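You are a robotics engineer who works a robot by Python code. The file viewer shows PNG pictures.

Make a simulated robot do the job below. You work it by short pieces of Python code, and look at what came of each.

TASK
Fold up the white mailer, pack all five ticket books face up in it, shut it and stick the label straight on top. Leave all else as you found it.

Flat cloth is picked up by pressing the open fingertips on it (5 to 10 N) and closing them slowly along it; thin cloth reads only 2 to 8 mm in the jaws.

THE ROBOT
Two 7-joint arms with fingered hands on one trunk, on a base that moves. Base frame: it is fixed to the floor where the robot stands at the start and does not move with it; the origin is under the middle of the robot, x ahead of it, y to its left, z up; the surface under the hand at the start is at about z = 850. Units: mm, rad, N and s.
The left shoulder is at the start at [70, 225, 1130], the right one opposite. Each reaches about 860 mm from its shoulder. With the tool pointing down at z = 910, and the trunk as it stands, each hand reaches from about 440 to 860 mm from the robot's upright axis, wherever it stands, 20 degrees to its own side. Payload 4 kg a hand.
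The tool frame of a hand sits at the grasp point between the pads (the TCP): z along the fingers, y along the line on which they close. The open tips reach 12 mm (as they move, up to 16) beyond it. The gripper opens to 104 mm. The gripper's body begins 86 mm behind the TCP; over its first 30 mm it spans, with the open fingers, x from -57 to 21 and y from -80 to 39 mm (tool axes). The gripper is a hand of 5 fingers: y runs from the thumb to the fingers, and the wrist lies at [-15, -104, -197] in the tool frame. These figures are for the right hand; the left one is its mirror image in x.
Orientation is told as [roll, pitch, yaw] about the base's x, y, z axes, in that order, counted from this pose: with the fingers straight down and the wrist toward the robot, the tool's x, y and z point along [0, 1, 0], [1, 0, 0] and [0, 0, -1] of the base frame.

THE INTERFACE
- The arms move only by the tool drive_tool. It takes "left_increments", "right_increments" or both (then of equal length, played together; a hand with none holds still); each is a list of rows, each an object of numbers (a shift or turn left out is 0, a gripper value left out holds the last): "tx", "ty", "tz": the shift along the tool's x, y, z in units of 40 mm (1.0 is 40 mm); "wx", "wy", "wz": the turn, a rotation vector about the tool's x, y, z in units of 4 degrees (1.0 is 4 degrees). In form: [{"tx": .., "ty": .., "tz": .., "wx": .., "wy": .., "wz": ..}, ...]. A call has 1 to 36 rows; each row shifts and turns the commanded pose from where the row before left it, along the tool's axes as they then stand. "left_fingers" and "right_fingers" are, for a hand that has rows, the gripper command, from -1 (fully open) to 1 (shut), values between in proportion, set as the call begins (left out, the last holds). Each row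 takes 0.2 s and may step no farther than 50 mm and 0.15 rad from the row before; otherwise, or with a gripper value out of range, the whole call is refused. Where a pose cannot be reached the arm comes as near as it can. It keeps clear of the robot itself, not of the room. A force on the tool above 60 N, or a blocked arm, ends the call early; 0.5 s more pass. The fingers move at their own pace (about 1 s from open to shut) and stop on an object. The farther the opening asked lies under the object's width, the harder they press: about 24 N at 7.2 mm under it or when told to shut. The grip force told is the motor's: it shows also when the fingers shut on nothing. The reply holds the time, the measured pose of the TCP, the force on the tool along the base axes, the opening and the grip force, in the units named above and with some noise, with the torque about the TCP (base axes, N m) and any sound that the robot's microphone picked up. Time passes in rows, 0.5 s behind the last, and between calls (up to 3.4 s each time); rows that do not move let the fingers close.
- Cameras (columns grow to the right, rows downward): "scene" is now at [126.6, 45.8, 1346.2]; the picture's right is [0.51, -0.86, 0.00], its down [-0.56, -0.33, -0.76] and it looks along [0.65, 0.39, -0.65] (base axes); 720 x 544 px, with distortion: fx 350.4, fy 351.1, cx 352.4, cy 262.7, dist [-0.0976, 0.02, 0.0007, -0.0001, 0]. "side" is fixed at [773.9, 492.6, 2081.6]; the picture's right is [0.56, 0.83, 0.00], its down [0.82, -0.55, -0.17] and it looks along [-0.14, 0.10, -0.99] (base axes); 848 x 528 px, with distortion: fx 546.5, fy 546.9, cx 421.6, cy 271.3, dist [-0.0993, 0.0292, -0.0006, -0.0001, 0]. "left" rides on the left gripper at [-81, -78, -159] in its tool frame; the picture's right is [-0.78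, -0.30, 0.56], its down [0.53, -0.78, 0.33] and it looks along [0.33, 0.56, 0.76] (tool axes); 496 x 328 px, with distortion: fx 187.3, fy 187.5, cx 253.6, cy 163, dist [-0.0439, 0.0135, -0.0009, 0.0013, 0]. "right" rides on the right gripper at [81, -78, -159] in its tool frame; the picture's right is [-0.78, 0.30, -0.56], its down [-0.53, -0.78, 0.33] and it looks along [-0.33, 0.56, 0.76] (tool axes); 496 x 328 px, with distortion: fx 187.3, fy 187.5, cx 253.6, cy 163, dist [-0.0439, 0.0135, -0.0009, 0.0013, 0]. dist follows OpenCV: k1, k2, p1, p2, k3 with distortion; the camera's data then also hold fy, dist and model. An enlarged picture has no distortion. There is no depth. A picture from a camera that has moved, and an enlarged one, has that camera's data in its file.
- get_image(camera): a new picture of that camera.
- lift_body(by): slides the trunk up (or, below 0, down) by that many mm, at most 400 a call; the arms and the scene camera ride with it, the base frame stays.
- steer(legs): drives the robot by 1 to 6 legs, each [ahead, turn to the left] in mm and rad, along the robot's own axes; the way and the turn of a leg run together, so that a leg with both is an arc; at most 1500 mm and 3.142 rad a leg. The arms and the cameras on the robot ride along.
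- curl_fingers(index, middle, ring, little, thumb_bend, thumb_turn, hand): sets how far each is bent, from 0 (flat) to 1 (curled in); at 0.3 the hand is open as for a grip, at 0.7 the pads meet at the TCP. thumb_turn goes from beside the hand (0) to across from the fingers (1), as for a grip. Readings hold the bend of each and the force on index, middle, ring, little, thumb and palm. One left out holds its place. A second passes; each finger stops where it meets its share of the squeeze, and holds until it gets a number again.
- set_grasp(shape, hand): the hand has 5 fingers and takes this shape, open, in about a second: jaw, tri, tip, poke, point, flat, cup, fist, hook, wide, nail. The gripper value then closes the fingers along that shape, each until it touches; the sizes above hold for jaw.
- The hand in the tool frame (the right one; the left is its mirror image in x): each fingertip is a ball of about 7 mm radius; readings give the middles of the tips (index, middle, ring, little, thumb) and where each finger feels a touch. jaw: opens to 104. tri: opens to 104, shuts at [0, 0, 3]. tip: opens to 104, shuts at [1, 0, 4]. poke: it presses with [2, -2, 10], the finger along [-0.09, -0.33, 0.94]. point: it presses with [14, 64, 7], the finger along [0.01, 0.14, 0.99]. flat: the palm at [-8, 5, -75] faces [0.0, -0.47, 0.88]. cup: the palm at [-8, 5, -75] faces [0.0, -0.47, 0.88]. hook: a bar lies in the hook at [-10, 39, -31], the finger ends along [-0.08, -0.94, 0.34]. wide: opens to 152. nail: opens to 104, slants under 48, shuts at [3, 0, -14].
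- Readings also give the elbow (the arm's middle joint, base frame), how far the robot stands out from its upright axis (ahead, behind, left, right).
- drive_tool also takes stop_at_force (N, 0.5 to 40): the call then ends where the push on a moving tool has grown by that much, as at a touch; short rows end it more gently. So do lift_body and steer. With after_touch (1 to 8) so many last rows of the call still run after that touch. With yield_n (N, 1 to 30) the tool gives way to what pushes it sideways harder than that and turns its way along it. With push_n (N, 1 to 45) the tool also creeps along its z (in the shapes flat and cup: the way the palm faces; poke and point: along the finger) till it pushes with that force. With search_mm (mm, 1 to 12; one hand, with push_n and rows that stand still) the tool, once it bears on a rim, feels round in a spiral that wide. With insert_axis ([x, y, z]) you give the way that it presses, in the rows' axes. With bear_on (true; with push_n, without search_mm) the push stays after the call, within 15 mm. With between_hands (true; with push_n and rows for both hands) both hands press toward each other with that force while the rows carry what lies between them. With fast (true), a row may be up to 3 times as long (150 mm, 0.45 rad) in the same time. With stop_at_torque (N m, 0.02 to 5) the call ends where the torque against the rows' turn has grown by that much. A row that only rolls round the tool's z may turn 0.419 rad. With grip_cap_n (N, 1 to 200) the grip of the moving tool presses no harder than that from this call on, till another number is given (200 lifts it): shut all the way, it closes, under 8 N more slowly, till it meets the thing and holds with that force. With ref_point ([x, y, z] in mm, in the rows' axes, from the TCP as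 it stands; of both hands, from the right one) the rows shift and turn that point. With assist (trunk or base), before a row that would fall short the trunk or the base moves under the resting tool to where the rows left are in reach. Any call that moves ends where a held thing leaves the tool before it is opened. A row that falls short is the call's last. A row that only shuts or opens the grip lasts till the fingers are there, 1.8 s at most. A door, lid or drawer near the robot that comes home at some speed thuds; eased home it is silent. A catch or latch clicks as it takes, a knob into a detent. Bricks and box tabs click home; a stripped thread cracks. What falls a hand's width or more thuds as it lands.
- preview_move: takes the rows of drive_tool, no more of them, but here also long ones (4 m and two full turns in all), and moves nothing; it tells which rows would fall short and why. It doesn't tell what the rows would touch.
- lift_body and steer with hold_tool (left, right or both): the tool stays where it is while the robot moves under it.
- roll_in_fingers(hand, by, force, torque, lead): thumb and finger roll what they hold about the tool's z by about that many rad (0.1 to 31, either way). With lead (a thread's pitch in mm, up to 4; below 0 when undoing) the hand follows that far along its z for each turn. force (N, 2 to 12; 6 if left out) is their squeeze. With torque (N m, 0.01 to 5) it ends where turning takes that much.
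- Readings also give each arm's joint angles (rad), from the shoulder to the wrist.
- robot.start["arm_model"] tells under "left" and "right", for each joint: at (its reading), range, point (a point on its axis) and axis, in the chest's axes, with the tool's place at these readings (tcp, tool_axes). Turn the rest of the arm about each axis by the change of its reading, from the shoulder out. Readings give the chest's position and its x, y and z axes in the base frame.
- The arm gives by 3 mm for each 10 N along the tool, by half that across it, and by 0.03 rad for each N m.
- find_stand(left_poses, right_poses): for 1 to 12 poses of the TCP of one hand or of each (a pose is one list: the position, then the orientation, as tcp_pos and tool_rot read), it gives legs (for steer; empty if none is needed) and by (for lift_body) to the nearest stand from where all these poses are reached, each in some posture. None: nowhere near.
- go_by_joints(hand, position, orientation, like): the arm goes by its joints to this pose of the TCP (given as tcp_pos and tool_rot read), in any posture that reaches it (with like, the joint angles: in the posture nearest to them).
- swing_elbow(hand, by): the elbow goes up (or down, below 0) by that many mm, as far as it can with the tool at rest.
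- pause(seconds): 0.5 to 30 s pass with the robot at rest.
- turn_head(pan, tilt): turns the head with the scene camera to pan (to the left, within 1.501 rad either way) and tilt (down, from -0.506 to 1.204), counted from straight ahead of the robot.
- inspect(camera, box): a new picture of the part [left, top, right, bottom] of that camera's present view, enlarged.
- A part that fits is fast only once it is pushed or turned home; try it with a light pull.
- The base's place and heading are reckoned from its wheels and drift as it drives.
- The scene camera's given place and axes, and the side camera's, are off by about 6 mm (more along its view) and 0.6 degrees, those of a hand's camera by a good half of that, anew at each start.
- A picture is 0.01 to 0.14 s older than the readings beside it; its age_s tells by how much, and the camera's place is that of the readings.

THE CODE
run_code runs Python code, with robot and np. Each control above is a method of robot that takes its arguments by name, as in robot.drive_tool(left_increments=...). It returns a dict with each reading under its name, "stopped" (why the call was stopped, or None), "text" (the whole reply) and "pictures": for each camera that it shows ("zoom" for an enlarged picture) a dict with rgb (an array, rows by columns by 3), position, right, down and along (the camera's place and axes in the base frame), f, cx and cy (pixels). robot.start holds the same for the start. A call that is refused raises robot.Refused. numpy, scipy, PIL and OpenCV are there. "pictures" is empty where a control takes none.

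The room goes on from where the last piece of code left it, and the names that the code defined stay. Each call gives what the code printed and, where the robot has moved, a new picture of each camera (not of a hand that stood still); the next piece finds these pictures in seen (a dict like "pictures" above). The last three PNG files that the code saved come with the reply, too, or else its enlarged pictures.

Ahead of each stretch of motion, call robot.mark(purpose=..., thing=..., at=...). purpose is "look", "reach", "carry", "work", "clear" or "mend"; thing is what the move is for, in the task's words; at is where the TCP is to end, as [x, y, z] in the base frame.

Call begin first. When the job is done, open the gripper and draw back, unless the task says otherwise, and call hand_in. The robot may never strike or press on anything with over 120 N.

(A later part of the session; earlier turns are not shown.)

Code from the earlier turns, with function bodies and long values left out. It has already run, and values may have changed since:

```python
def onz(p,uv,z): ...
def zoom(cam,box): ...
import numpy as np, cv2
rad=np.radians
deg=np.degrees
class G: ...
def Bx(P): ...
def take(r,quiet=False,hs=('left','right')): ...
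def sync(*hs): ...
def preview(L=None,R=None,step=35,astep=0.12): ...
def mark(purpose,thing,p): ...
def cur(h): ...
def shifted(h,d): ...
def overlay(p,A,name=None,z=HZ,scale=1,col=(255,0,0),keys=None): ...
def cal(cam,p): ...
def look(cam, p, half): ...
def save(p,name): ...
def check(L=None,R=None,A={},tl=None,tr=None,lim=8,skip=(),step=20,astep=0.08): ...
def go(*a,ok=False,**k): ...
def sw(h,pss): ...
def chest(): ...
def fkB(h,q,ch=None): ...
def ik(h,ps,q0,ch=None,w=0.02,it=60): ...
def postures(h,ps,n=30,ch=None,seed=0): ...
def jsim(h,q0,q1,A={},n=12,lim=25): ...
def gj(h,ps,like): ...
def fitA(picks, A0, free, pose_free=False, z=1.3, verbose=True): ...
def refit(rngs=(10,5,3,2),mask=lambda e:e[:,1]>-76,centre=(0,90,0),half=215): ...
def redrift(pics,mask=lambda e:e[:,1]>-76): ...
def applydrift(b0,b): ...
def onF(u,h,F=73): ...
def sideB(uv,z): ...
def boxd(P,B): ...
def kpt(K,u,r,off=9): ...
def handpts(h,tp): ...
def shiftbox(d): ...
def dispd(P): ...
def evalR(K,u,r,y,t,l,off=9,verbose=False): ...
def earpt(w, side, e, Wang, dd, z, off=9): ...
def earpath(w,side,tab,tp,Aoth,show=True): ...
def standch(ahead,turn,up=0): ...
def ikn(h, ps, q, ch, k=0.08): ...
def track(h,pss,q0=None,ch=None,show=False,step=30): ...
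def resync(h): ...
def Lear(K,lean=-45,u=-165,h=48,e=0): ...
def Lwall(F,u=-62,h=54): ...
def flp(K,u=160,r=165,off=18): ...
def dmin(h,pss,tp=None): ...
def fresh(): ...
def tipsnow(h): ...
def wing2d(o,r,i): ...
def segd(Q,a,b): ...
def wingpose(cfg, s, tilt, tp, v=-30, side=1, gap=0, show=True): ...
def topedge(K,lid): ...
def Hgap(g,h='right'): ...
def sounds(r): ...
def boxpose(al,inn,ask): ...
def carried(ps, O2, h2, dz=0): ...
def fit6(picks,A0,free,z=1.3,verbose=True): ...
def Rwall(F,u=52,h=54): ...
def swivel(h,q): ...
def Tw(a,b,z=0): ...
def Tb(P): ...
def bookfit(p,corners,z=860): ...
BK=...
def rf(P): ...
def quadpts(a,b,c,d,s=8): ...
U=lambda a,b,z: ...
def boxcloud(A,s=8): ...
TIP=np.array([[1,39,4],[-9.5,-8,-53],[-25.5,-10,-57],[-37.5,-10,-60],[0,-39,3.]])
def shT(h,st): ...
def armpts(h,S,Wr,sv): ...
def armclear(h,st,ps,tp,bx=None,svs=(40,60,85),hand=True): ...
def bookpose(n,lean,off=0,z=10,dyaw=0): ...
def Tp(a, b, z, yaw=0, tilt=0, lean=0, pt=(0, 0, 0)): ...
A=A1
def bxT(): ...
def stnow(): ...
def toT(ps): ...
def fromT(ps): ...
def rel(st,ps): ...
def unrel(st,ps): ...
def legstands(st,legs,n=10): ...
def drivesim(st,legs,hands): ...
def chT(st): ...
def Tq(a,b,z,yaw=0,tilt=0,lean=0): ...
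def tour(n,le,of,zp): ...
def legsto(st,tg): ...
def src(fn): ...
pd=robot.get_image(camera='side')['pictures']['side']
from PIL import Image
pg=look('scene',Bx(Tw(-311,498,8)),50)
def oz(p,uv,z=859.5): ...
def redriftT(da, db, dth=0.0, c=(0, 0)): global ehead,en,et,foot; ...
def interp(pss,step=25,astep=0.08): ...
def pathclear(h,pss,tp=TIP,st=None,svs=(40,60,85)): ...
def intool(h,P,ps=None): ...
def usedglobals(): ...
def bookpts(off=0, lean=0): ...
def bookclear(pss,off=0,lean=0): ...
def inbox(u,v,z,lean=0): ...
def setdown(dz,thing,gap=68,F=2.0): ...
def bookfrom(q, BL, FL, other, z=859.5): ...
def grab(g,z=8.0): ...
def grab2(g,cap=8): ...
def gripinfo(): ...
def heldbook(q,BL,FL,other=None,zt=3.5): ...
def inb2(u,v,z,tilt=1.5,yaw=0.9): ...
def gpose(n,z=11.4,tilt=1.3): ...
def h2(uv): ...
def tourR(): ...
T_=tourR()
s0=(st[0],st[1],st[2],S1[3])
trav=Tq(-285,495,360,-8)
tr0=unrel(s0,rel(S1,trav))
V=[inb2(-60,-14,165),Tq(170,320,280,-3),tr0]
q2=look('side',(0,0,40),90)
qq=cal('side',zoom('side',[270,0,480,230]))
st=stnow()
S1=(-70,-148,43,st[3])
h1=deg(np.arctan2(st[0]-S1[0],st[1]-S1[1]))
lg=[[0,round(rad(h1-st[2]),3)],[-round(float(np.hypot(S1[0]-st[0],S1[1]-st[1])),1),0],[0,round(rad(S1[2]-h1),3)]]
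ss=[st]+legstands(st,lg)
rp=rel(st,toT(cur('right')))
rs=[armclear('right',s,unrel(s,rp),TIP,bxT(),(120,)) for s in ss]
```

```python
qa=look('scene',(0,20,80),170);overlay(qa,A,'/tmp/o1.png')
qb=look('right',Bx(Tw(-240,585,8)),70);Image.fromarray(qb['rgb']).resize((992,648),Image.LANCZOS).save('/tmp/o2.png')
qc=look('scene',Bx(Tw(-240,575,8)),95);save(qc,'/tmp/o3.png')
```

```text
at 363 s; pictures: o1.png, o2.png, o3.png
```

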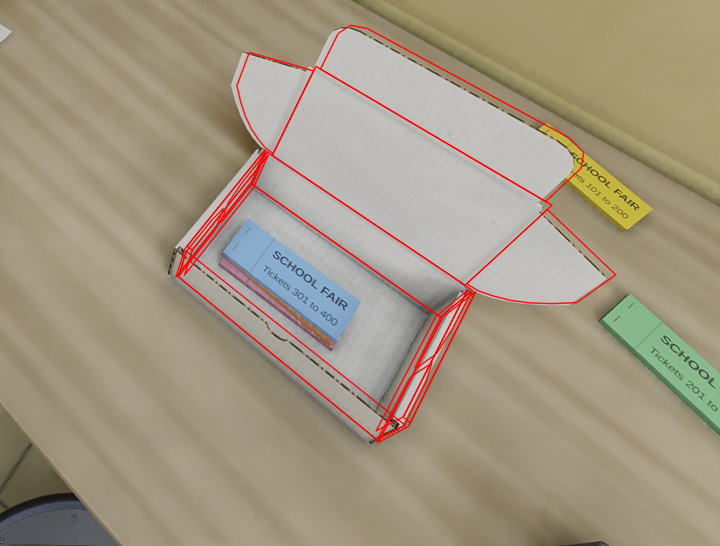

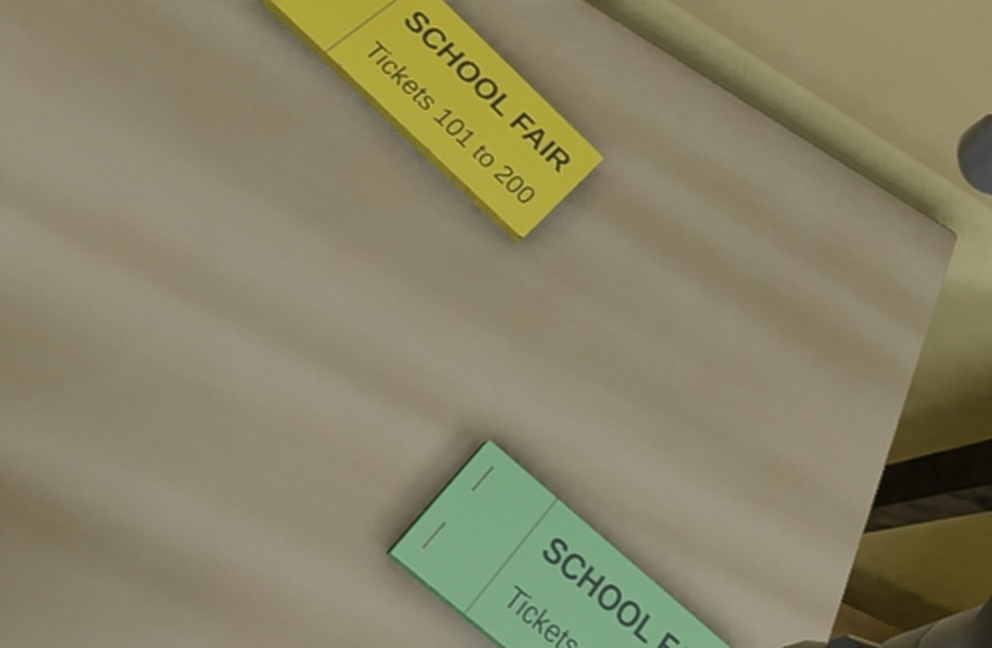

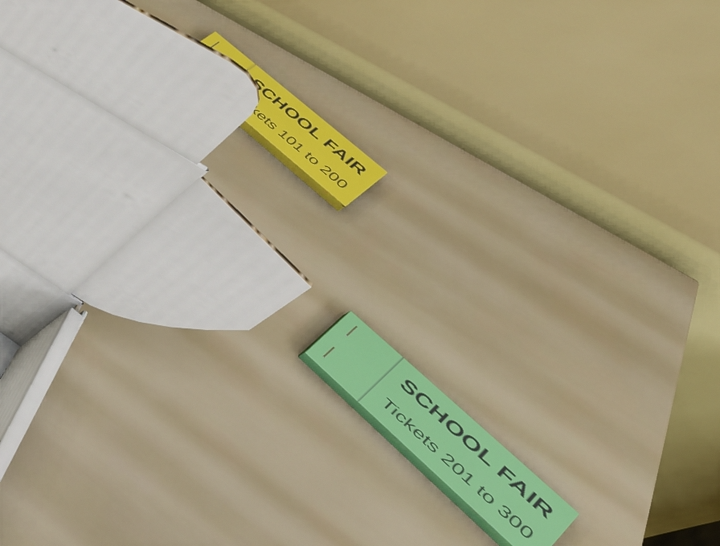

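```python
print('blue side ',bookfit(q2,[(606,167),(526,84),(315,292),(396,374)],877.5))
print('blue scene',bookfit(qa,[(247,220),(222,251),(338,336),(363,301)],877.5))
print('green scene',bookfrom(qc,(351,311),(302,354),(509,545),858.2),'hand',bookfrom(qb,h2((490,441)),h2((391,551)),h2((505,646)),858.2),BK['green'])
print('yellow BR',oz(qb,h2((603,158)),858.2),oz(qc,(387,173),858.2),'FR',oz(qb,h2((523,237)),858.2),oz(qc,(345,205),858.2),'front pt',oz(qb,h2((328,51)),858.2),'BL',oz(qc,(216,31),858.2))
print('green BL',oz(qb,h2((490,441)),858.2),oz(qc,(351,311),858.2),'BR',oz(qc,(578,513),858.2))
for uv in ((0,403),(118,545)): print('edge',oz(qa,uv,850))
print('corner',oz(qc,(698,281),850),oz(qb,h2((957,237)),850),'old',Tb(onz(pg,np.array((479,30.)),850)+[0,-5.36,0]).round(1))
```

```text
blue side  (array([ 25.7, 297.9]), np.float64(1.9), np.float64(138.0), np.float64(54.3))
blue scene (array([ 28.7, 294.3]), np.float64(3.3), np.float64(139.9), np.float64(49.9))
green scene (array([-312.1,  498.6]), np.float64(-14.8), np.float64(54.5), np.float64(126.8)) hand (array([-312.6,  497.1]), np.float64(-15.7), np.float64(50.9), np.float64(54.3)) (array([-312.3,  502.9]), np.float64(-14.7), np.float64(138.6), np.float64(51.6))
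yellow BR [-242.3  667.9] [-242.3  669.1] FR [-228.  619.] [-227.4  621.3] front pt [-128.   649.3] BL [-109.   710.2]
green BL [-252.8  540.4] [-252.4  542.5] BR [-386.2  505.4]
edge [172.1  -4.8]
edge [11.9 -8.7]
corner [-422.8  736.1] [-422.8  732.4] old [-422.3  744.3    0. ]
at 363 s; pictures: none, as the robot has not moved
```

```python
redriftT(1.5,-6.0)
BK['green']=(np.array([-313.9,503.8]),-15.0);BK['yellow']=(np.array([-170.,670.1]),-16.8)
resync('right');st=stnow();print(st,toT(cur('right'))[0])
g=gpose('green');V=[Tq(-315,500,250,-8,0),(g[0]+[0,0,100],g[1]),(g[0]+[0,0,18],g[1])]
pathclear('right',[toT(cur('right'))]+V,TIP,st,(70,100,125))
print(armclear('right',st,gpose('yellow'),TIP,bxT(),(70,90)))
track('right',[fromT(p) for p in V],show=True)
preview(R=[fromT(p) for p in V]);preview(R=[fromT(p) for p in V+[Tq(-230,630,40,-14,1.3),gpose('yellow')]])
```

```text
right aim - reading [0.1 1.4 0.8]
(np.float64(-73.66935998909715), np.float64(-151.61739782631017), np.float64(42.592981246032046), 542.8) [244.13 496.08 358.95]
{'card': (708, 0), 'disp': (131, 16), 'box': (35, 16), 'table': (178, 16)} L 346 481 17
{'L': 612, 'card': 640, 'disp': 196, 'table': 160, 'box': 42}
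[325. 192. 250.] [ 0.82  2.   -1.42  2.02  0.78 -0.7   1.5 ] (0, 4, 0.49) elb [ 478. -113.  627.]
[324. 195. 111.] [ 0.38  1.68 -1.33  1.8   0.31 -0.71  2.13] (0, 4, 0.71) elb [440. -36. 559.]
[324. 195.  29.] [ 0.07  1.45 -1.08  1.58  0.17 -0.68  2.2 ] (0, 7, 0.8) elb [427. -28. 487.]
11 rows: every row is in reach
right fingertips at the last pose, as now bent (base frame): [[1024.0, 125.0, 876.0], [975.0, 123.0, 926.0], [969.0, 107.0, 934.0], [966.0, 96.0, 941.0], [933.0, 136.0, 875.0]]
17 rows: every row is in reach
right fingertips at the last pose, as now bent (base frame): [[1166.0, 290.0, 858.0], [1118.0, 289.0, 908.0], [1111.0, 274.0, 916.0], [1107.0, 263.0, 923.0], [1077.0, 304.0, 857.0]]
at 363 s; pictures: scene, side
```

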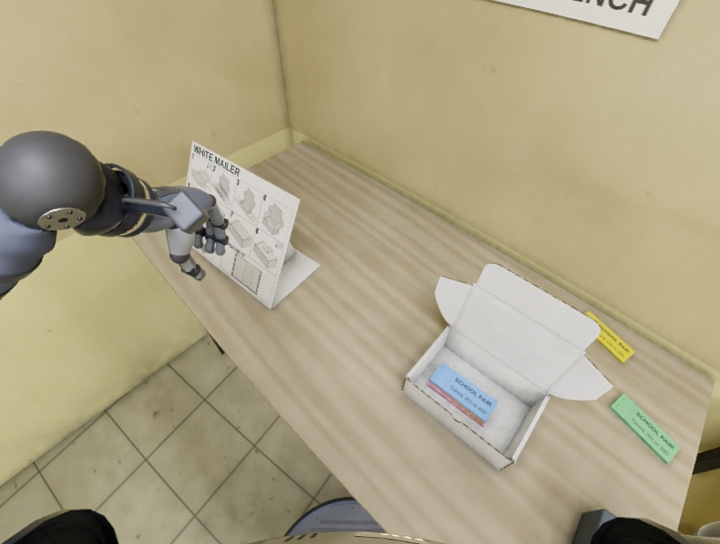

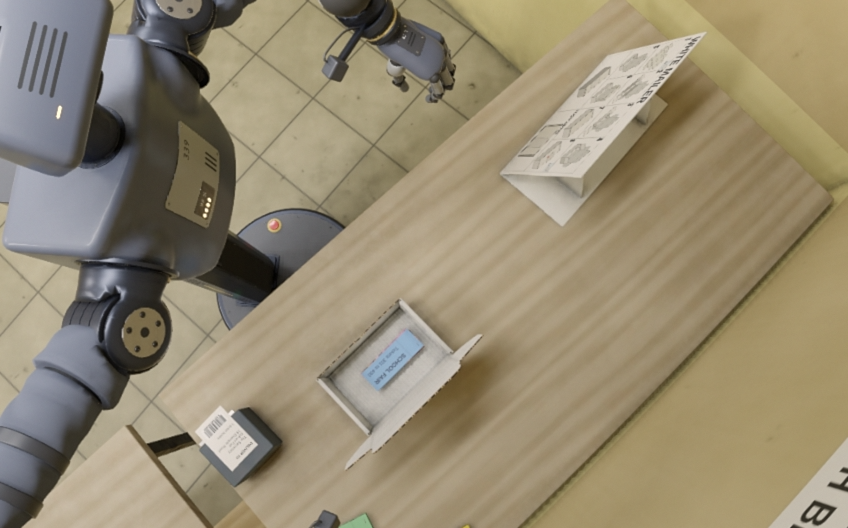

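```python
mark('reach','green ticket book',fromT(g)[0])
r=go(R=[fromT(p) for p in V],step=36,rf=1-2*70/104)
q=look('right',fromT(g)[0],95);save(q,'/tmp/o1.png');print(stnow(),swivel('right',G.r['right_joint angles']))
```

```text
t 365.7 stopped: None
right tcp [322.99 196.15  28.7 ] F [0.32 0.65 0.3 ] ff [0.0, 0.0, 0.0, 0.0, 0.0, 0.0] gap 70.6 err [-0.61  0.76 -0.7 ]
(np.float64(-73.66935998909715), np.float64(-151.61739782631017), np.float64(42.592981246032046), 542.3) (139, 479, [180.0, -309.0, -318.0], [26.0, -326.0, -49.0])
at 366 s; pictures: scene, right, side, o1.png
```

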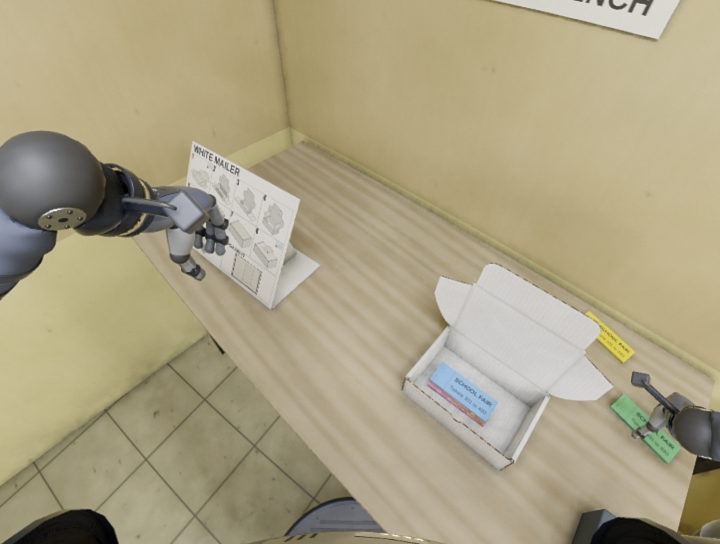

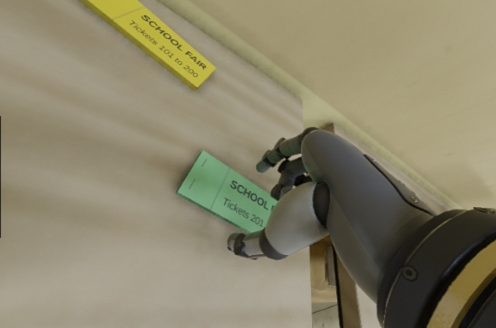

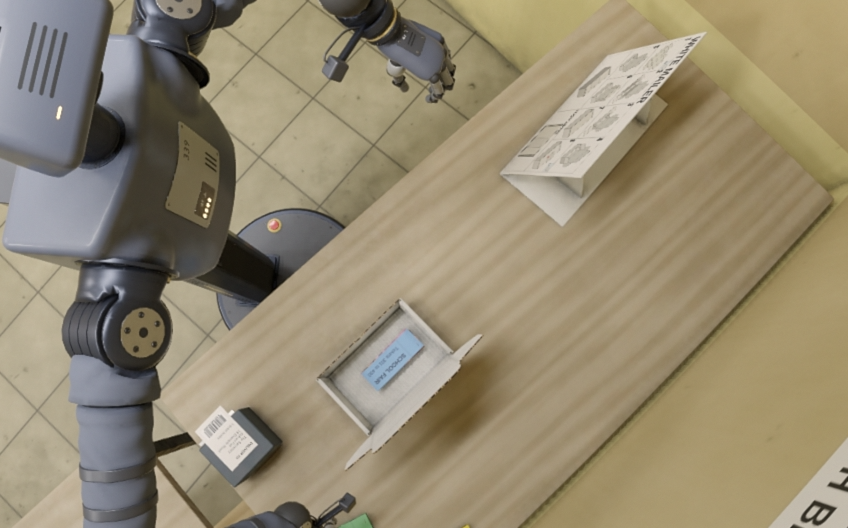

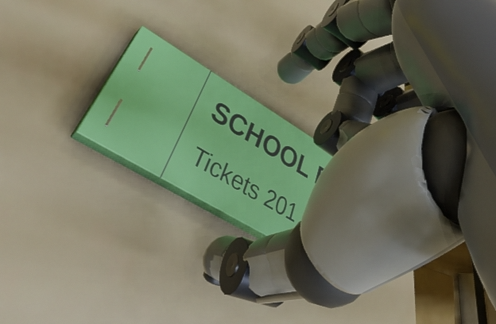

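```python
bk=bookfrom(q,(143,26),(75,132),(262,232),858.2);print(bk,BK['green'])
assert np.linalg.norm(bk[0]-BK['green'][0])<6
BK['green']=(bk[0],(bk[1]+BK['green'][1])/2)
def pick(n,dst):
    resync('right');g=gpose(n)
    r=go(R=[fromT((g[0]+[0,0,5],g[1])),fromT(g)],step=6,ok=True);print(G.r.get('right_touch'),G.r['right_tool_rot'])
    ff=G.r['right_finger forces'];z=G.r['right_tcp_pos'][2]-850
    if z>13.8 or ff[0]+ff[4]>7: print('check height');return False
    dz=0 if ff[4]>0.4 else -1.0
    r=go(R=[shifted('right',[0,0,dz])],rf=1,hold=9,ok=True);gripinfo();print(G.r['right_gripper_force'])
    if G.r['right_gripper_force']>14 and G.r['right_tcp_pos'][2]<863.8:
        mark('carry',n+' ticket book',dst);c1=toT(cur('right'))
        r=go(R=[fromT((c1[0]+[0,0,8],c1[1])),fromT((c1[0]+[3,-7,18],c1[1]))],step=7,ok=True);gripinfo();return True
print(pick('green',(-21,3,42)))
q=look('right',cur('right')[0],95);save(q,'/tmp/o1.png')
```

```text
(array([-316.9,  505.8]), np.float64(-14.9), np.float64(52.3), np.float64(84.8)) (array([-313.9,  503.8]), -15.0)
right aim - reading [ 0.5 -1.   0.4]
t 366.9 stopped: None
right tcp [325.99 198.15  12.3 ] F [0.45 0.83 3.  ] ff [0.0, 0.0, 0.0, 0.0, 2.6, 0.0] gap 70.6 err [-0.67  0.85  0.9 ]
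[None, None, None, None, [3.8, -47.1, 11.6]] [0.0, -0.02, -0.112]
t 370.5 stopped: None
right tcp [325.1 197.2  12.1] F [-0.08 -1.    1.7 ] ff [17.1, 0.0, 0.0, 0.0, 19.5, 0.0] gap 43.5 err [-1.55 -0.11  0.7 ]
0 [ 1.1 24.6  4.4] [1.1, 19.3, 4.2] down from centre -0.1
4 [ -0.5 -36.6   2.8] [1.3, -33.4, 3.1] down from centre 0.2
17.5
t 371.6 stopped: None
right tcp [329.   190.61  29.5 ] F [-0.11 -0.59 -0.8 ] ff [17.6, 0.0, 0.0, 0.0, 17.7, 0.1] gap 43.3 err [-0.45  0.38  0.1 ]
0 [ 1.1 24.6  4.4] [0.2, 21.1, 4.4] down from centre 0.1
4 [ -0.5 -36.6   2.8] [-0.5, -31.3, 2.3] down from centre -0.6
True
at 372 s; pictures: scene, right, side, o1.png
```

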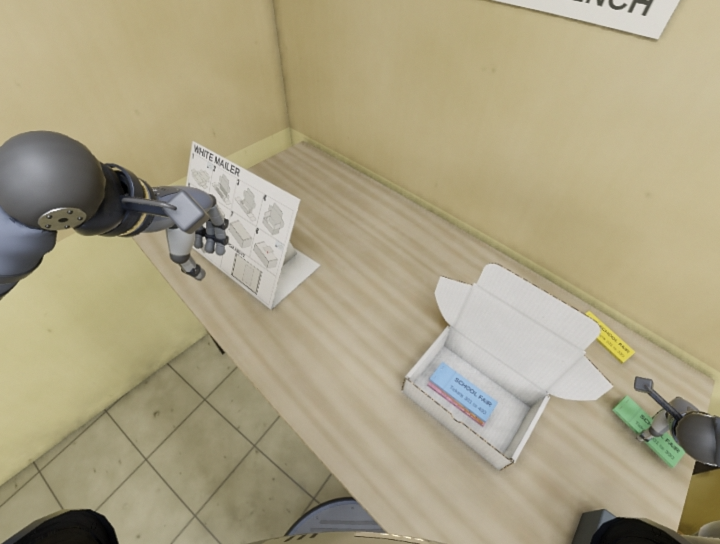

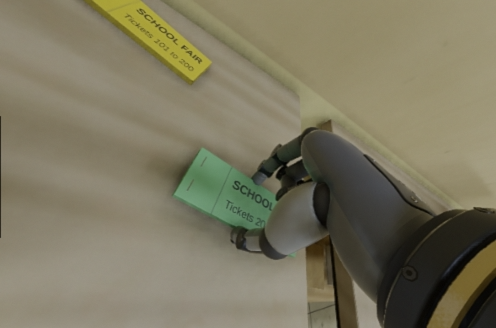

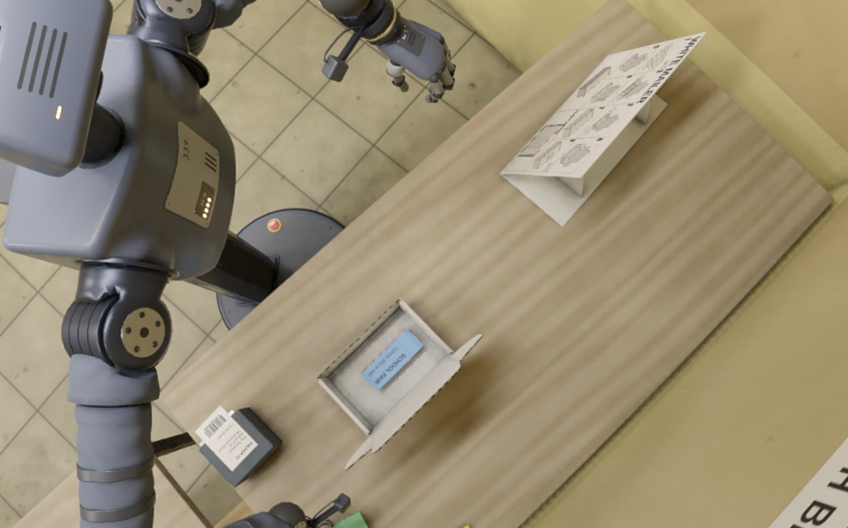

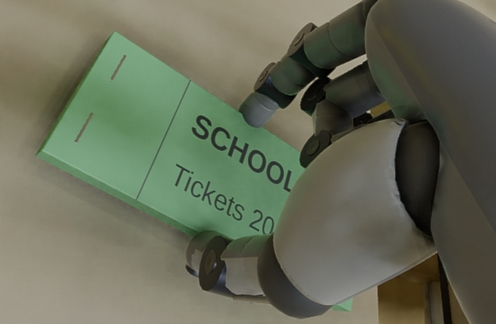

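```python
bx_,by_=heldbook(q,(115,31),(38,153),(137,199));print(bx_,by_)
u_,v_=-21.5+bx_,-2.5-by_
V=[Tq(-318,425,62,-9,1.3),Tq(-272,338,110,-3,1.3),Tq(-200,304,116,0,1.3),inb2(5,v_-2,114,1.3,0.3),inb2(u_+2,v_,98,1.3,0.3),inb2(u_,v_,65,1.3,0.3),inb2(u_,v_,48,1.3,0.3)]
c1=toT(cur('right'));tp=np.array(G.r['right_fingertips'])
pathclear('right',[c1]+V,tp,svs=(80,110,140));bookclear([c1]+V[:-2],0,0);check(R=[fromT(p) for p in V],A=A,lim=30,skip=('base',))
track('right',[fromT(p) for p in V],show=True);preview(R=[fromT(p) for p in V])
```

```text
[[ 69.   18.7   3.5]
 [ 69.3 -34.1   3.5]
 [ 33.7 -32.5   3.5]]
-0.3642792131719972 -7.716222245324218
{'card': (384, 26), 'disp': (34, 10), 'box': (26, 16), 'table': (178, 0)} L 273 478 27
book-box (23, 490, 37) book-card (420, 44) 45
28 hands (309.6, 'indexT', 'cam', 24) [(('right', 'th2', 'oR'), (23.6, 17)), (('right', 'thumbT', 'oR'), (23.6, 17)), (('right', 'th2', 'rR'), (23.6, 17)), (('right', 'thumbT', 'rR'), (23.6, 17)), (('right', 'indexT', 'oR'), (23.9, 17)), (('right', 'indexT', 'rR'), (23.9, 17)), (('right', 'th2', 'iR'), (24.4, 17)), (('right', 'cam', 'flR'), (25.7, 1))]
[325. 117.  62.] [ 0.27  1.63 -1.48  1.9  -0.11 -0.79  2.48] (0, 7, 0.52) elb [439. -32. 541.]
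[277.  31. 110.] [ 0.35  1.71 -1.63  2.27 -0.23 -1.04  2.45] (0, 4, 0.24) elb [446. -42. 567.]
[204.  -1. 116.] [ 0.1   1.55 -1.3   2.39 -0.15 -1.28  2.3 ] (0, 4, 0.12) elb [434. -29. 516.]
[  5.   3. 114.] [-0.06  0.61 -0.58  2.21 -0.2  -1.69  1.4 ] (0, 4, 0.3) elb [ 327. -132.  265.]
[-20.   5.  98.] [-0.06  0.47 -0.54  2.12 -0.28 -1.65  1.31] (0, 6, 0.36) elb [ 297. -158.  243.]
[-22.   5.  65.] [-0.14  0.35 -0.44  2.02 -0.38 -1.51  1.22] (0, 4, 0.49) elb [ 286. -203.  229.]
[-22.   5.  48.] [-0.13  0.38 -0.49  1.97 -0.37 -1.48  1.29] (0, 6, 0.53) elb [ 291. -192.  233.]
16 rows: every row is in reach
right fingertips at the last pose, as now bent (base frame): [[757.0, 443.0, 894.0], [731.0, 428.0, 955.0], [731.0, 412.0, 962.0], [732.0, 400.0, 968.0], [698.0, 432.0, 894.0]]
at 372 s; pictures: scene, side
```

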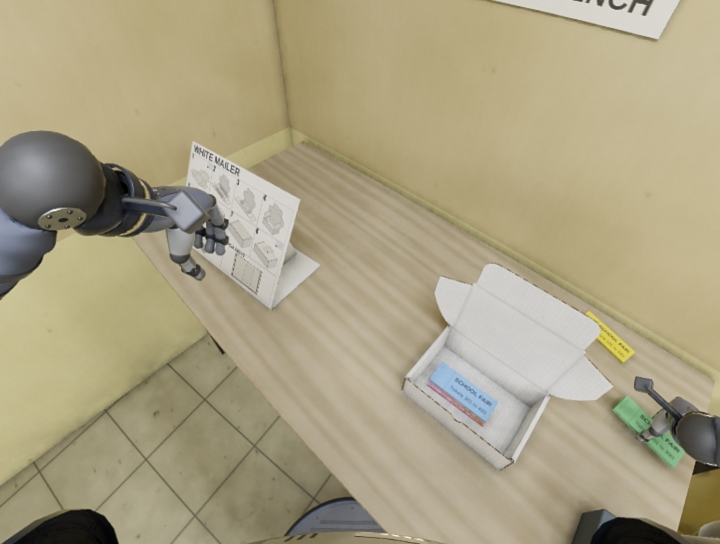

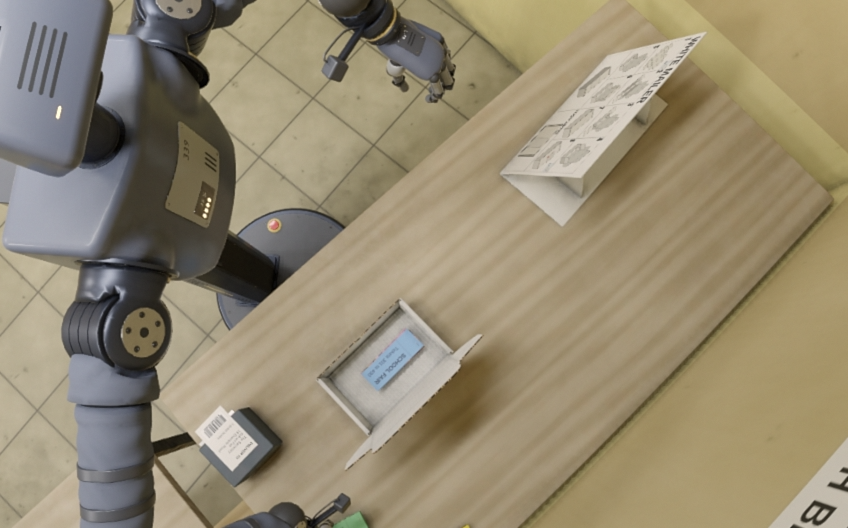

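```python
r=go(R=[fromT(p) for p in V],step=26);gripinfo();print(swivel('right',G.r['right_joint angles']),Tb(G.r['right_elbow']).round(),sounds(r))
q=look('right',cur('right')[0],110);save(q,'/tmp/o1.png')
q2=look('scene',(-20,0,40),80);save(q2,'/tmp/o2.png')
```

```text
t 376.3 stopped: None
right tcp [-22.36   6.82  46.2 ] F [-0.34  0.37  0.3 ] ff [17.6, 0.0, 0.0, 0.1, 17.6, 0.0] gap 43.3 err [-0.5   1.61 -1.8 ]
0 [ 1.1 24.6  4.4] [0.4, 20.7, 3.9] down from centre -0.4
4 [  0.7 -36.8   3.3] [0.9, -31.1, 2.5] down from centre -0.9
(77, 389, [241.0, 51.0, -302.0], [139.0, -224.0, -199.0]) [-268.  305.  342.] []
at 376 s; pictures: scene, right, side, o1.png, o2.png
```

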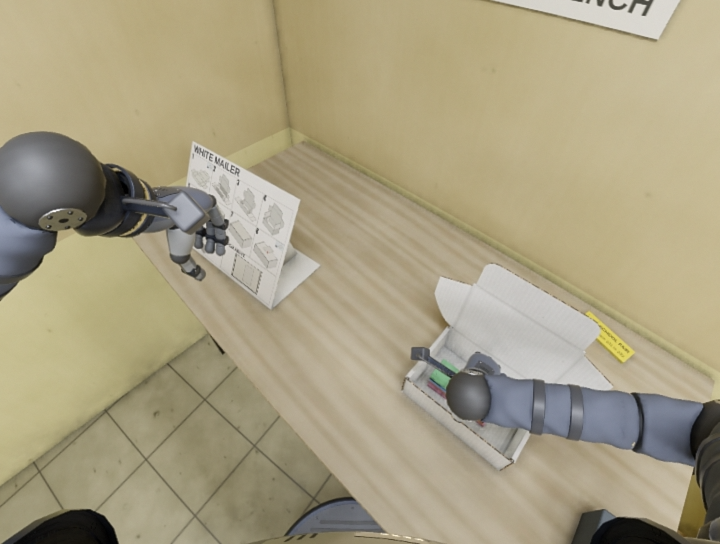

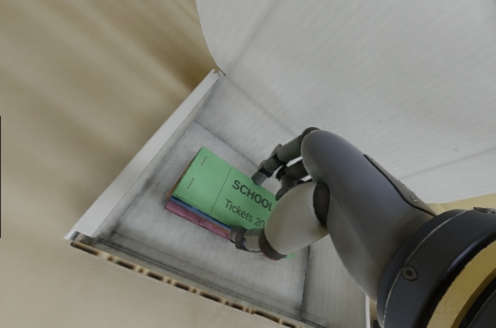

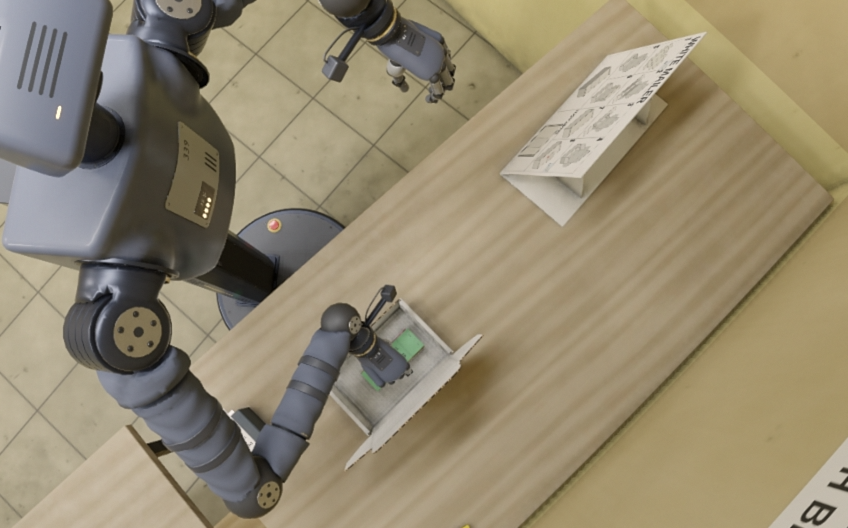

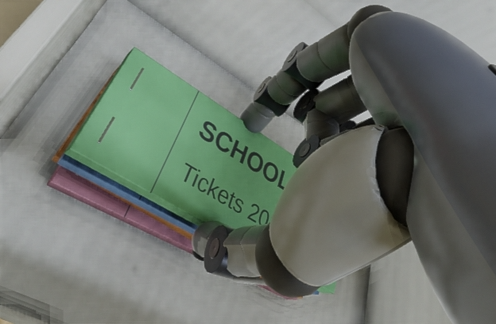

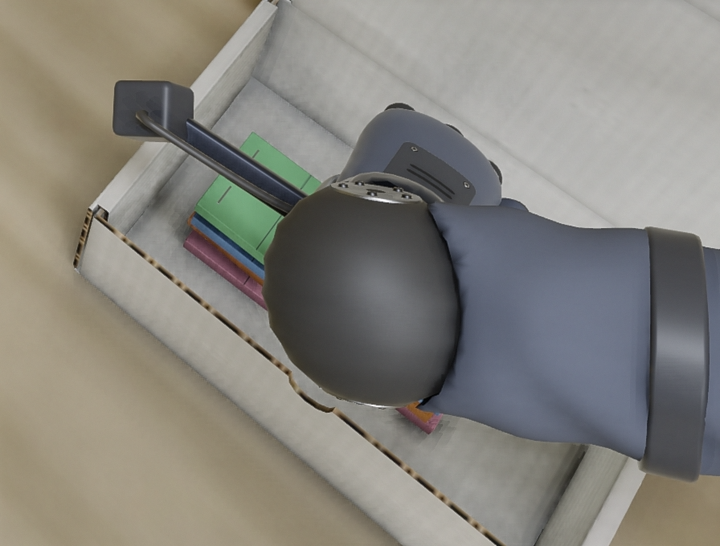

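```python
setdown(9,'green ticket book',gap=76)
gy=gpose('yellow')
V=[inb2(-21,4,75),inb2(-14,0,104),inb2(20,-3,112),Tq(-200,298,112,0,1.3),Tq(-275,335,108,-3,1.3),Tq(-325,425,70,-9,1.3),Tq(-318,525,48,-13,1.3),Tq(-255,620,40,-16,1.3),(gy[0]+[20,-6,20],gy[1])]
c1=toT(cur('right'));tp=np.array(G.r['right_fingertips'])
pathclear('right',V[2:],tp,svs=(60,80,110));check(R=[fromT(p) for p in V],A=A,lim=30,skip=('base',))
for sv in (40,55,70,90,110): print(sv,armclear('right',stnow(),V[-1],tp,bxT(),(sv,)),armclear('right',stnow(),gy,tp,bxT(),(sv,)))
track('right',[fromT(p) for p in V],show=True);preview(R=[fromT(p) for p in V])
```

```text
t 377.4 stopped: stopped in row 2 (right hand): the force on the tool changed by as much as was asked; the commanded pose now lies on the row's line, as far along as the tool got
right tcp [-21.99   7.77  42.1 ] F [-0.07 -0.39 -0.1 ] ff [17.8, 0.0, 0.0, 0.0, 18.2, 0.0] gap 43.3 err [-0.13  2.56  3.1 ]
right aim - reading [-0.  -1.6  0. ]
touch z [-22.03   6.15  42.12] [-0.4, 0.0, -0.1]
t 379.2 stopped: None
right tcp [-22.07   7.89  42.  ] F [-0.46 -0.32  0.2 ] ff [0.0, 0.0, 0.0, 0.0, 0.1, 0.1] gap 75.3 err [-0.05  1.74 -0.62]
[[-0.2, 44.2, 3.3], [-8.9, -3.8, -46.7], [-25.1, -6.8, -55.9], [-36.1, -7.7, -61.9], [1.5, -46.1, 3.1]]
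{'card': (436, 0), 'disp': (25, 11), 'box': (21, 4), 'table': (180, 31)} L 272 595 32
39 hands (306.9, 'indexT', 'cam', 2) [(('right', 'index2', 'K'), (19.0, 0)), (('right', 'index2', 'lid'), (19.0, 0)), (('right', 'index1', 'lid'), (19.0, 0)), (('right', 'th2', 'table'), (19.8, 38)), (('right', 'thumbT', 'table'), (19.8, 38)), (('right', 'th2', 'rR'), (19.9, 9)), (('right', 'thumbT', 'rR'), (19.9, 9)), (('right', 'th2', 'oR'), (20.0, 9))]
40 {'L': 595, 'card': 653, 'disp': 155, 'table': 180, 'box': 29} {'L': 612, 'card': 640, 'disp': 160, 'table': 160, 'box': 13}
55 {'L': 595, 'card': 653, 'disp': 176, 'table': 180, 'box': 44} {'L': 612, 'card': 640, 'disp': 176, 'table': 160, 'box': 27}
70 {'L': 595, 'card': 653, 'disp': 198, 'table': 180, 'box': 57} {'L': 612, 'card': 640, 'disp': 195, 'table': 160, 'box': 41}
90 {'L': 595, 'card': 653, 'disp': 229, 'table': 180, 'box': 73} {'L': 612, 'card': 640, 'disp': 222, 'table': 160, 'box': 57}
110 {'L': 595, 'card': 653, 'disp': 255, 'table': 180, 'box': 85} {'L': 612, 'card': 640, 'disp': 246, 'table': 160, 'box': 69}
[-21.   4.  75.] [ 0.44  0.81 -1.25  2.06  0.03 -1.65  1.9 ] (0, 6, 0.35) elb [289. -19. 327.]
[-14.   0. 104.] [ 0.28  0.79 -1.02  2.16 -0.02 -1.72  1.75] (0, 6, 0.28) elb [306. -45. 311.]
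[ 20.  -3. 112.] [ 0.06  0.81 -0.8   2.25 -0.09 -1.69  1.64] (0, 4, 0.26) elb [346. -79. 306.]
[204.  -7. 112.] [-0.21  1.53 -1.01  2.39 -0.17 -1.3   2.3 ] (0, 4, 0.12) elb [435. -31. 509.]
[280.  28. 108.] [ 0.08  1.71 -1.4   2.27 -0.26 -1.05  2.52] (0, 4, 0.25) elb [438. -33. 570.]
[332. 116.  70.] [ 0.41  1.66 -1.62  1.91 -0.12 -0.77  2.48] (0, 7, 0.52) elb [442. -37. 550.]
[328. 216.  48.] [ 0.06  1.49 -1.04  1.56  0.23 -0.62  2.11] (0, 7, 0.89) elb [429. -26. 500.]
[268. 313.  40.] [ 0.15  1.11 -0.55  1.19  0.47 -0.77  1.38] (0, 4, 1.16) elb [383. -29. 389.]
[204. 359.  31.] [ 0.47  0.9  -0.66  0.91  0.44 -0.81  1.24] (0, 4, 0.88) elb [307.  -2. 357.]
23 rows: every row is in reach
right fingertips at the last pose, as now bent (base frame): [[1164.0, 269.0, 879.0], [1113.0, 267.0, 929.0], [1107.0, 252.0, 938.0], [1104.0, 241.0, 944.0], [1074.0, 283.0, 878.0]]
at 379 s; pictures: scene, right, side
```

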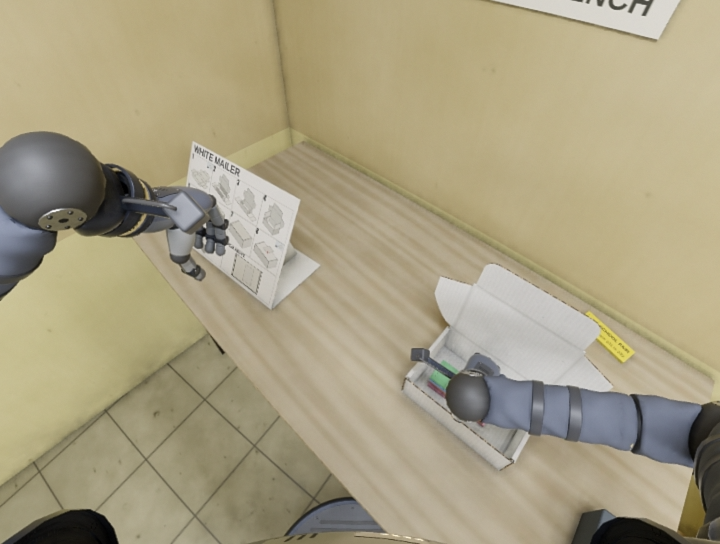

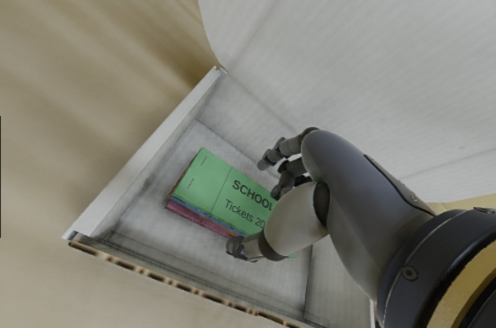

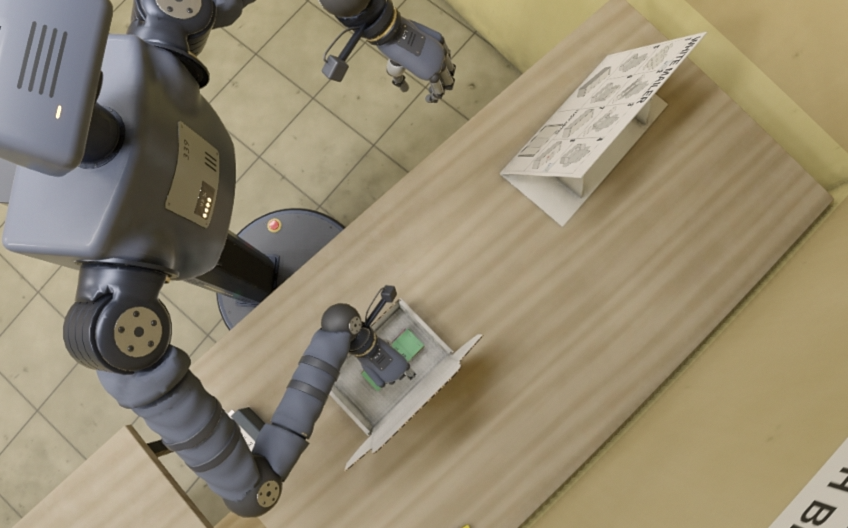

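```python
V[-1]=(gy[0]+[4,-2,18],gy[1]);V[4]=Tq(-275,338,112,-3,1.3)
mark('reach','yellow ticket book',fromT(gy)[0])
r=go(R=[fromT(p) for p in V],step=32,rf=1-2*72/104);print(swivel('right',G.r['right_joint angles']),Tb(G.r['right_elbow']).round(),sounds(r),stnow())
q=look('right',fromT(gy)[0],95);save(q,'/tmp/o1.png')
q2=look('scene',(-20,0,40),80);save(q2,'/tmp/o2.png')
```

```text
t 385.4 stopped: None
right tcp [190.   361.87  29.6 ] F [-0.39  0.07 -0.5 ] ff [0.0, 0.0, 0.0, 0.0, 0.0, 0.0] gap 74.9 err [ 1.57 -1.74  0.2 ]
(106, 597, [395.0, -316.0, -316.0], [148.0, -262.0, -136.0]) [-283.  341.  406.] [] (np.float64(-73.66935998909715), np.float64(-151.61739782631017), np.float64(42.592981246032046), 540.8)
at 385 s; pictures: scene, right, side, o1.png, o2.png
```

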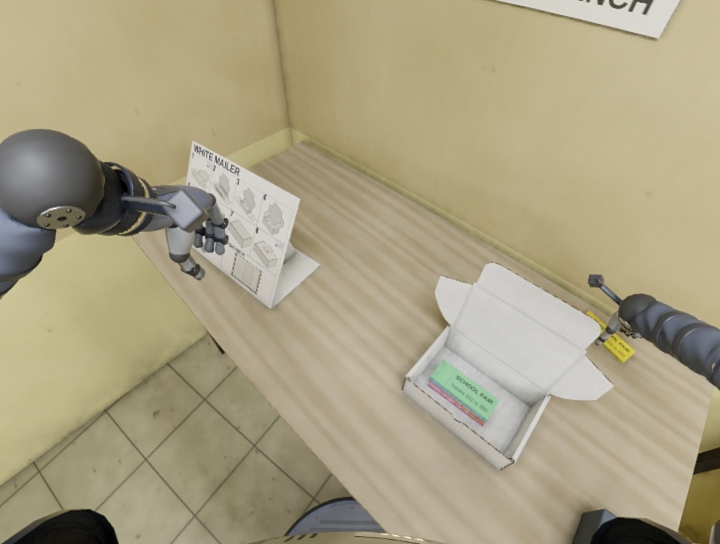

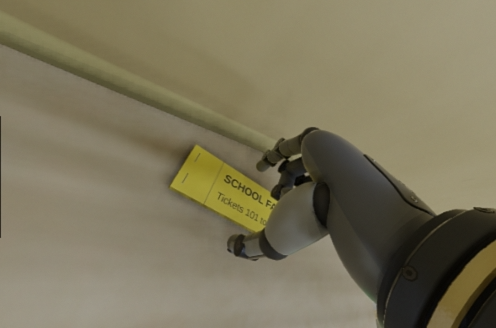

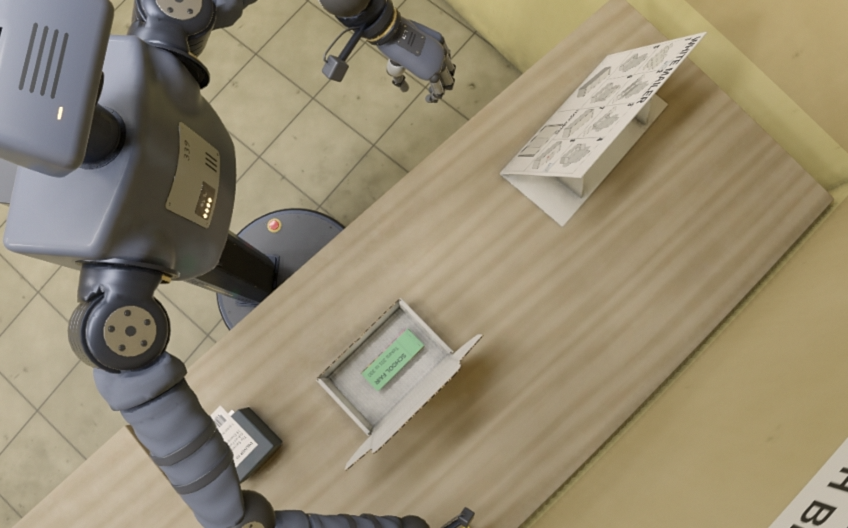

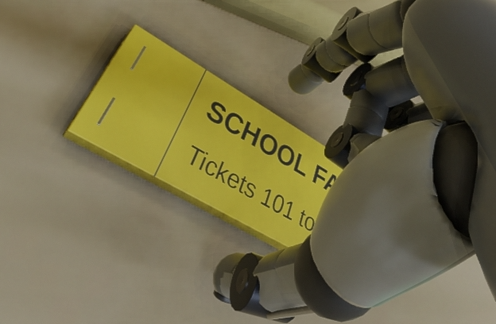

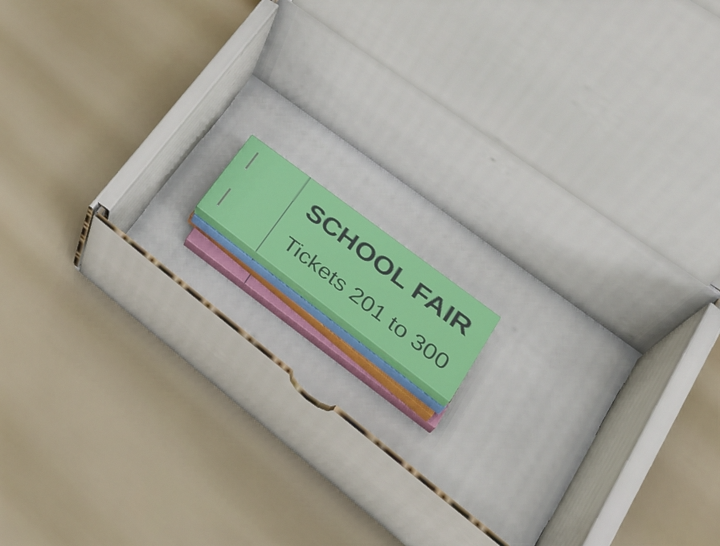

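```python
bk=bookfrom(q,(137,24),(66,131),(285,245),858.2);print(bk,BK['yellow'])
assert np.linalg.norm(bk[0]-BK['yellow'][0])<6
BK['yellow']=(bk[0],(bk[1]+BK['yellow'][1])/2)
print(pick('yellow',(-21,3,50)))
q=look('right',cur('right')[0],95);save(q,'/tmp/o1.png')
```

```text
(array([-171.9,  672.4]), np.float64(-16.2), np.float64(53.0), np.float64(98.8)) (array([-170. ,  670.1]), -16.8)
right aim - reading [0.6 0.6 0.7]
t 386.6 stopped: None
right tcp [185.22 369.23  11.  ] F [0.69 0.99 2.7 ] ff [0.0, 0.0, 0.0, 0.0, 1.8, 0.0] gap 74.9 err [-1.24  1.26 -0.4 ]
[None, None, None, None, [4.1, -49.2, 10.4]] [0.008, -0.023, -0.145]
t 390.3 stopped: None
right tcp [185.23 368.72  10.9 ] F [-0.84 -1.27  2.  ] ff [17.7, 0.0, 0.0, 0.0, 20.4, 0.1] gap 41.8 err [-1.23  0.75 -0.5 ]
0 [-1.6 23.   4.6] [-0.5, 18.7, 4.0] down from centre -0.5
4 [  0.3 -38.2   2.9] [0.6, -34.2, 3.8] down from centre 0.8
18.2
t 391.2 stopped: None
right tcp [189.25 361.09  29.9 ] F [ 1.05 -0.39  0.  ] ff [18.3, 0.0, 0.0, 0.0, 18.4, 0.1] gap 41.4 err [-0.01  0.2   0.5 ]
0 [-1.6 23.   4.6] [-1.0, 19.3, 3.9] down from centre -0.6
4 [  0.3 -38.2   2.9] [-0.2, -32.3, 2.8] down from centre -0.3
True
at 391 s; pictures: scene, right, side, o1.png
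```

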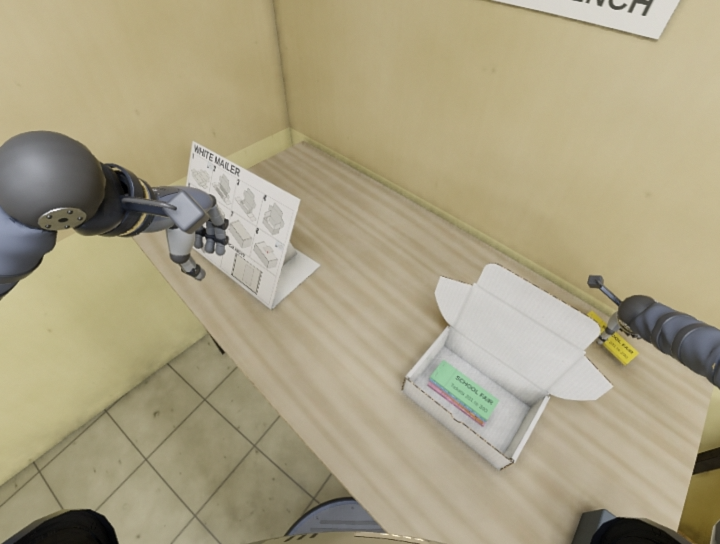

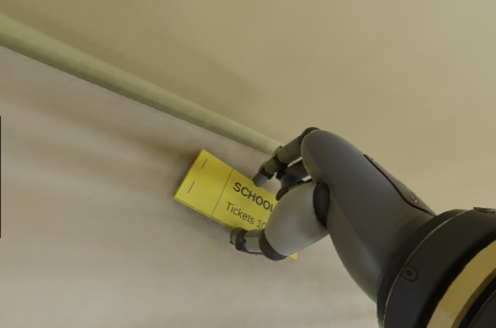

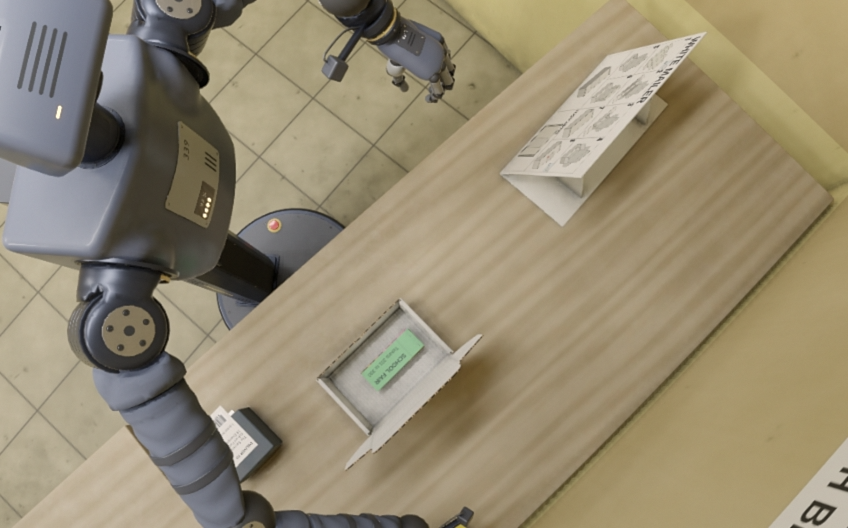

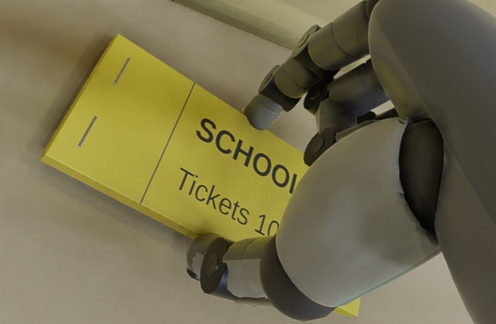

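```python
bx_,by_=heldbook(q,(119,34),(41,157),(141,204));print(bx_,by_)
u_,v_=-22.5+bx_,-4.5-by_
V=[Tq(-255,615,36,-16,1.3),Tq(-316,525,42,-13,1.3),Tq(-322,425,64,-9,1.3),Tq(-272,338,110,-3,1.3),Tq(-200,304,116,0,1.3),inb2(5,v_-2,114,1.3,0.3),inb2(u_+2,v_,98,1.3,0.3),inb2(u_,v_,70,1.3,0.3),inb2(u_,v_,56,1.3,0.3)]
c1=toT(cur('right'));tp=np.array(G.r['right_fingertips'])
pathclear('right',[c1]+V,tp,svs=(80,110,140));bookclear([c1]+V[:-2],0,0)
assert abs(bx_)<8 and abs(by_)<11
r=go(R=[fromT(p) for p in V],step=28);gripinfo();print(swivel('right',G.r['right_joint angles']),sounds(r))
setdown(11,'yellow ticket book',gap=76)
q=look('right',cur('right')[0],110);save(q,'/tmp/o1.png')
```

```text
[[ 68.2  17.6   3.5]
 [ 68.9 -35.    3.5]
 [ 33.  -33.7   3.5]]
-0.930348569522863 -8.731359228808056
{'card': (384, 36), 'disp': (34, 20), 'box': (26, 26), 'table': (178, 0)} L 273 598 37
book-box (23, 490, 57) book-card (418, 64) 65
t 397.4 stopped: None
right tcp [-24.75   4.3   55.2 ] F [-0.15  0.84  0.2 ] ff [17.7, 0.0, 0.0, 0.0, 17.7, 0.1] gap 40.9 err [-1.31  0.07 -0.8 ]
0 [-1.6 23.   4.6] [0.1, 19.3, 4.2] down from centre -0.3
4 [ -0.6 -38.    2.4] [-1.1, -33.4, 2.4] down from centre -0.1
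(75, 384, [241.0, 54.0, -294.0], [136.0, -223.0, -203.0]) []
t 398.4 stopped: stopped in row 3 (right hand): the force on the tool changed by as much as was asked; the commanded pose now lies on the row's line, as far along as the tool got
right tcp [-25.08   5.28  50.5 ] F [-0.42 -0.64  0.  ] ff [18.3, 0.1, 0.0, 0.1, 18.2, 0.1] gap 41.1 err [-1.65  1.05  5.5 ]
right aim - reading [-0.2 -0.2  1.4]
touch z [-25.3    5.06  51.94] [-0.7, 0.3, 0.0]
t 400.3 stopped: None
right tcp [-25.42   5.64  51.3 ] F [ 0.12  0.69 -0.3 ] ff [0.1, 0.1, 0.0, 0.1, 0.0, 0.0] gap 76.8 err [-0.12  0.58 -1.14]
[[0.2, 45.0, 3.8], [-7.7, -2.4, -47.3], [-25.0, -7.0, -55.7], [-36.1, -8.4, -61.8], [0.1, -47.1, 3.7]]
at 400 s; pictures: scene, right, side, o1.png
```

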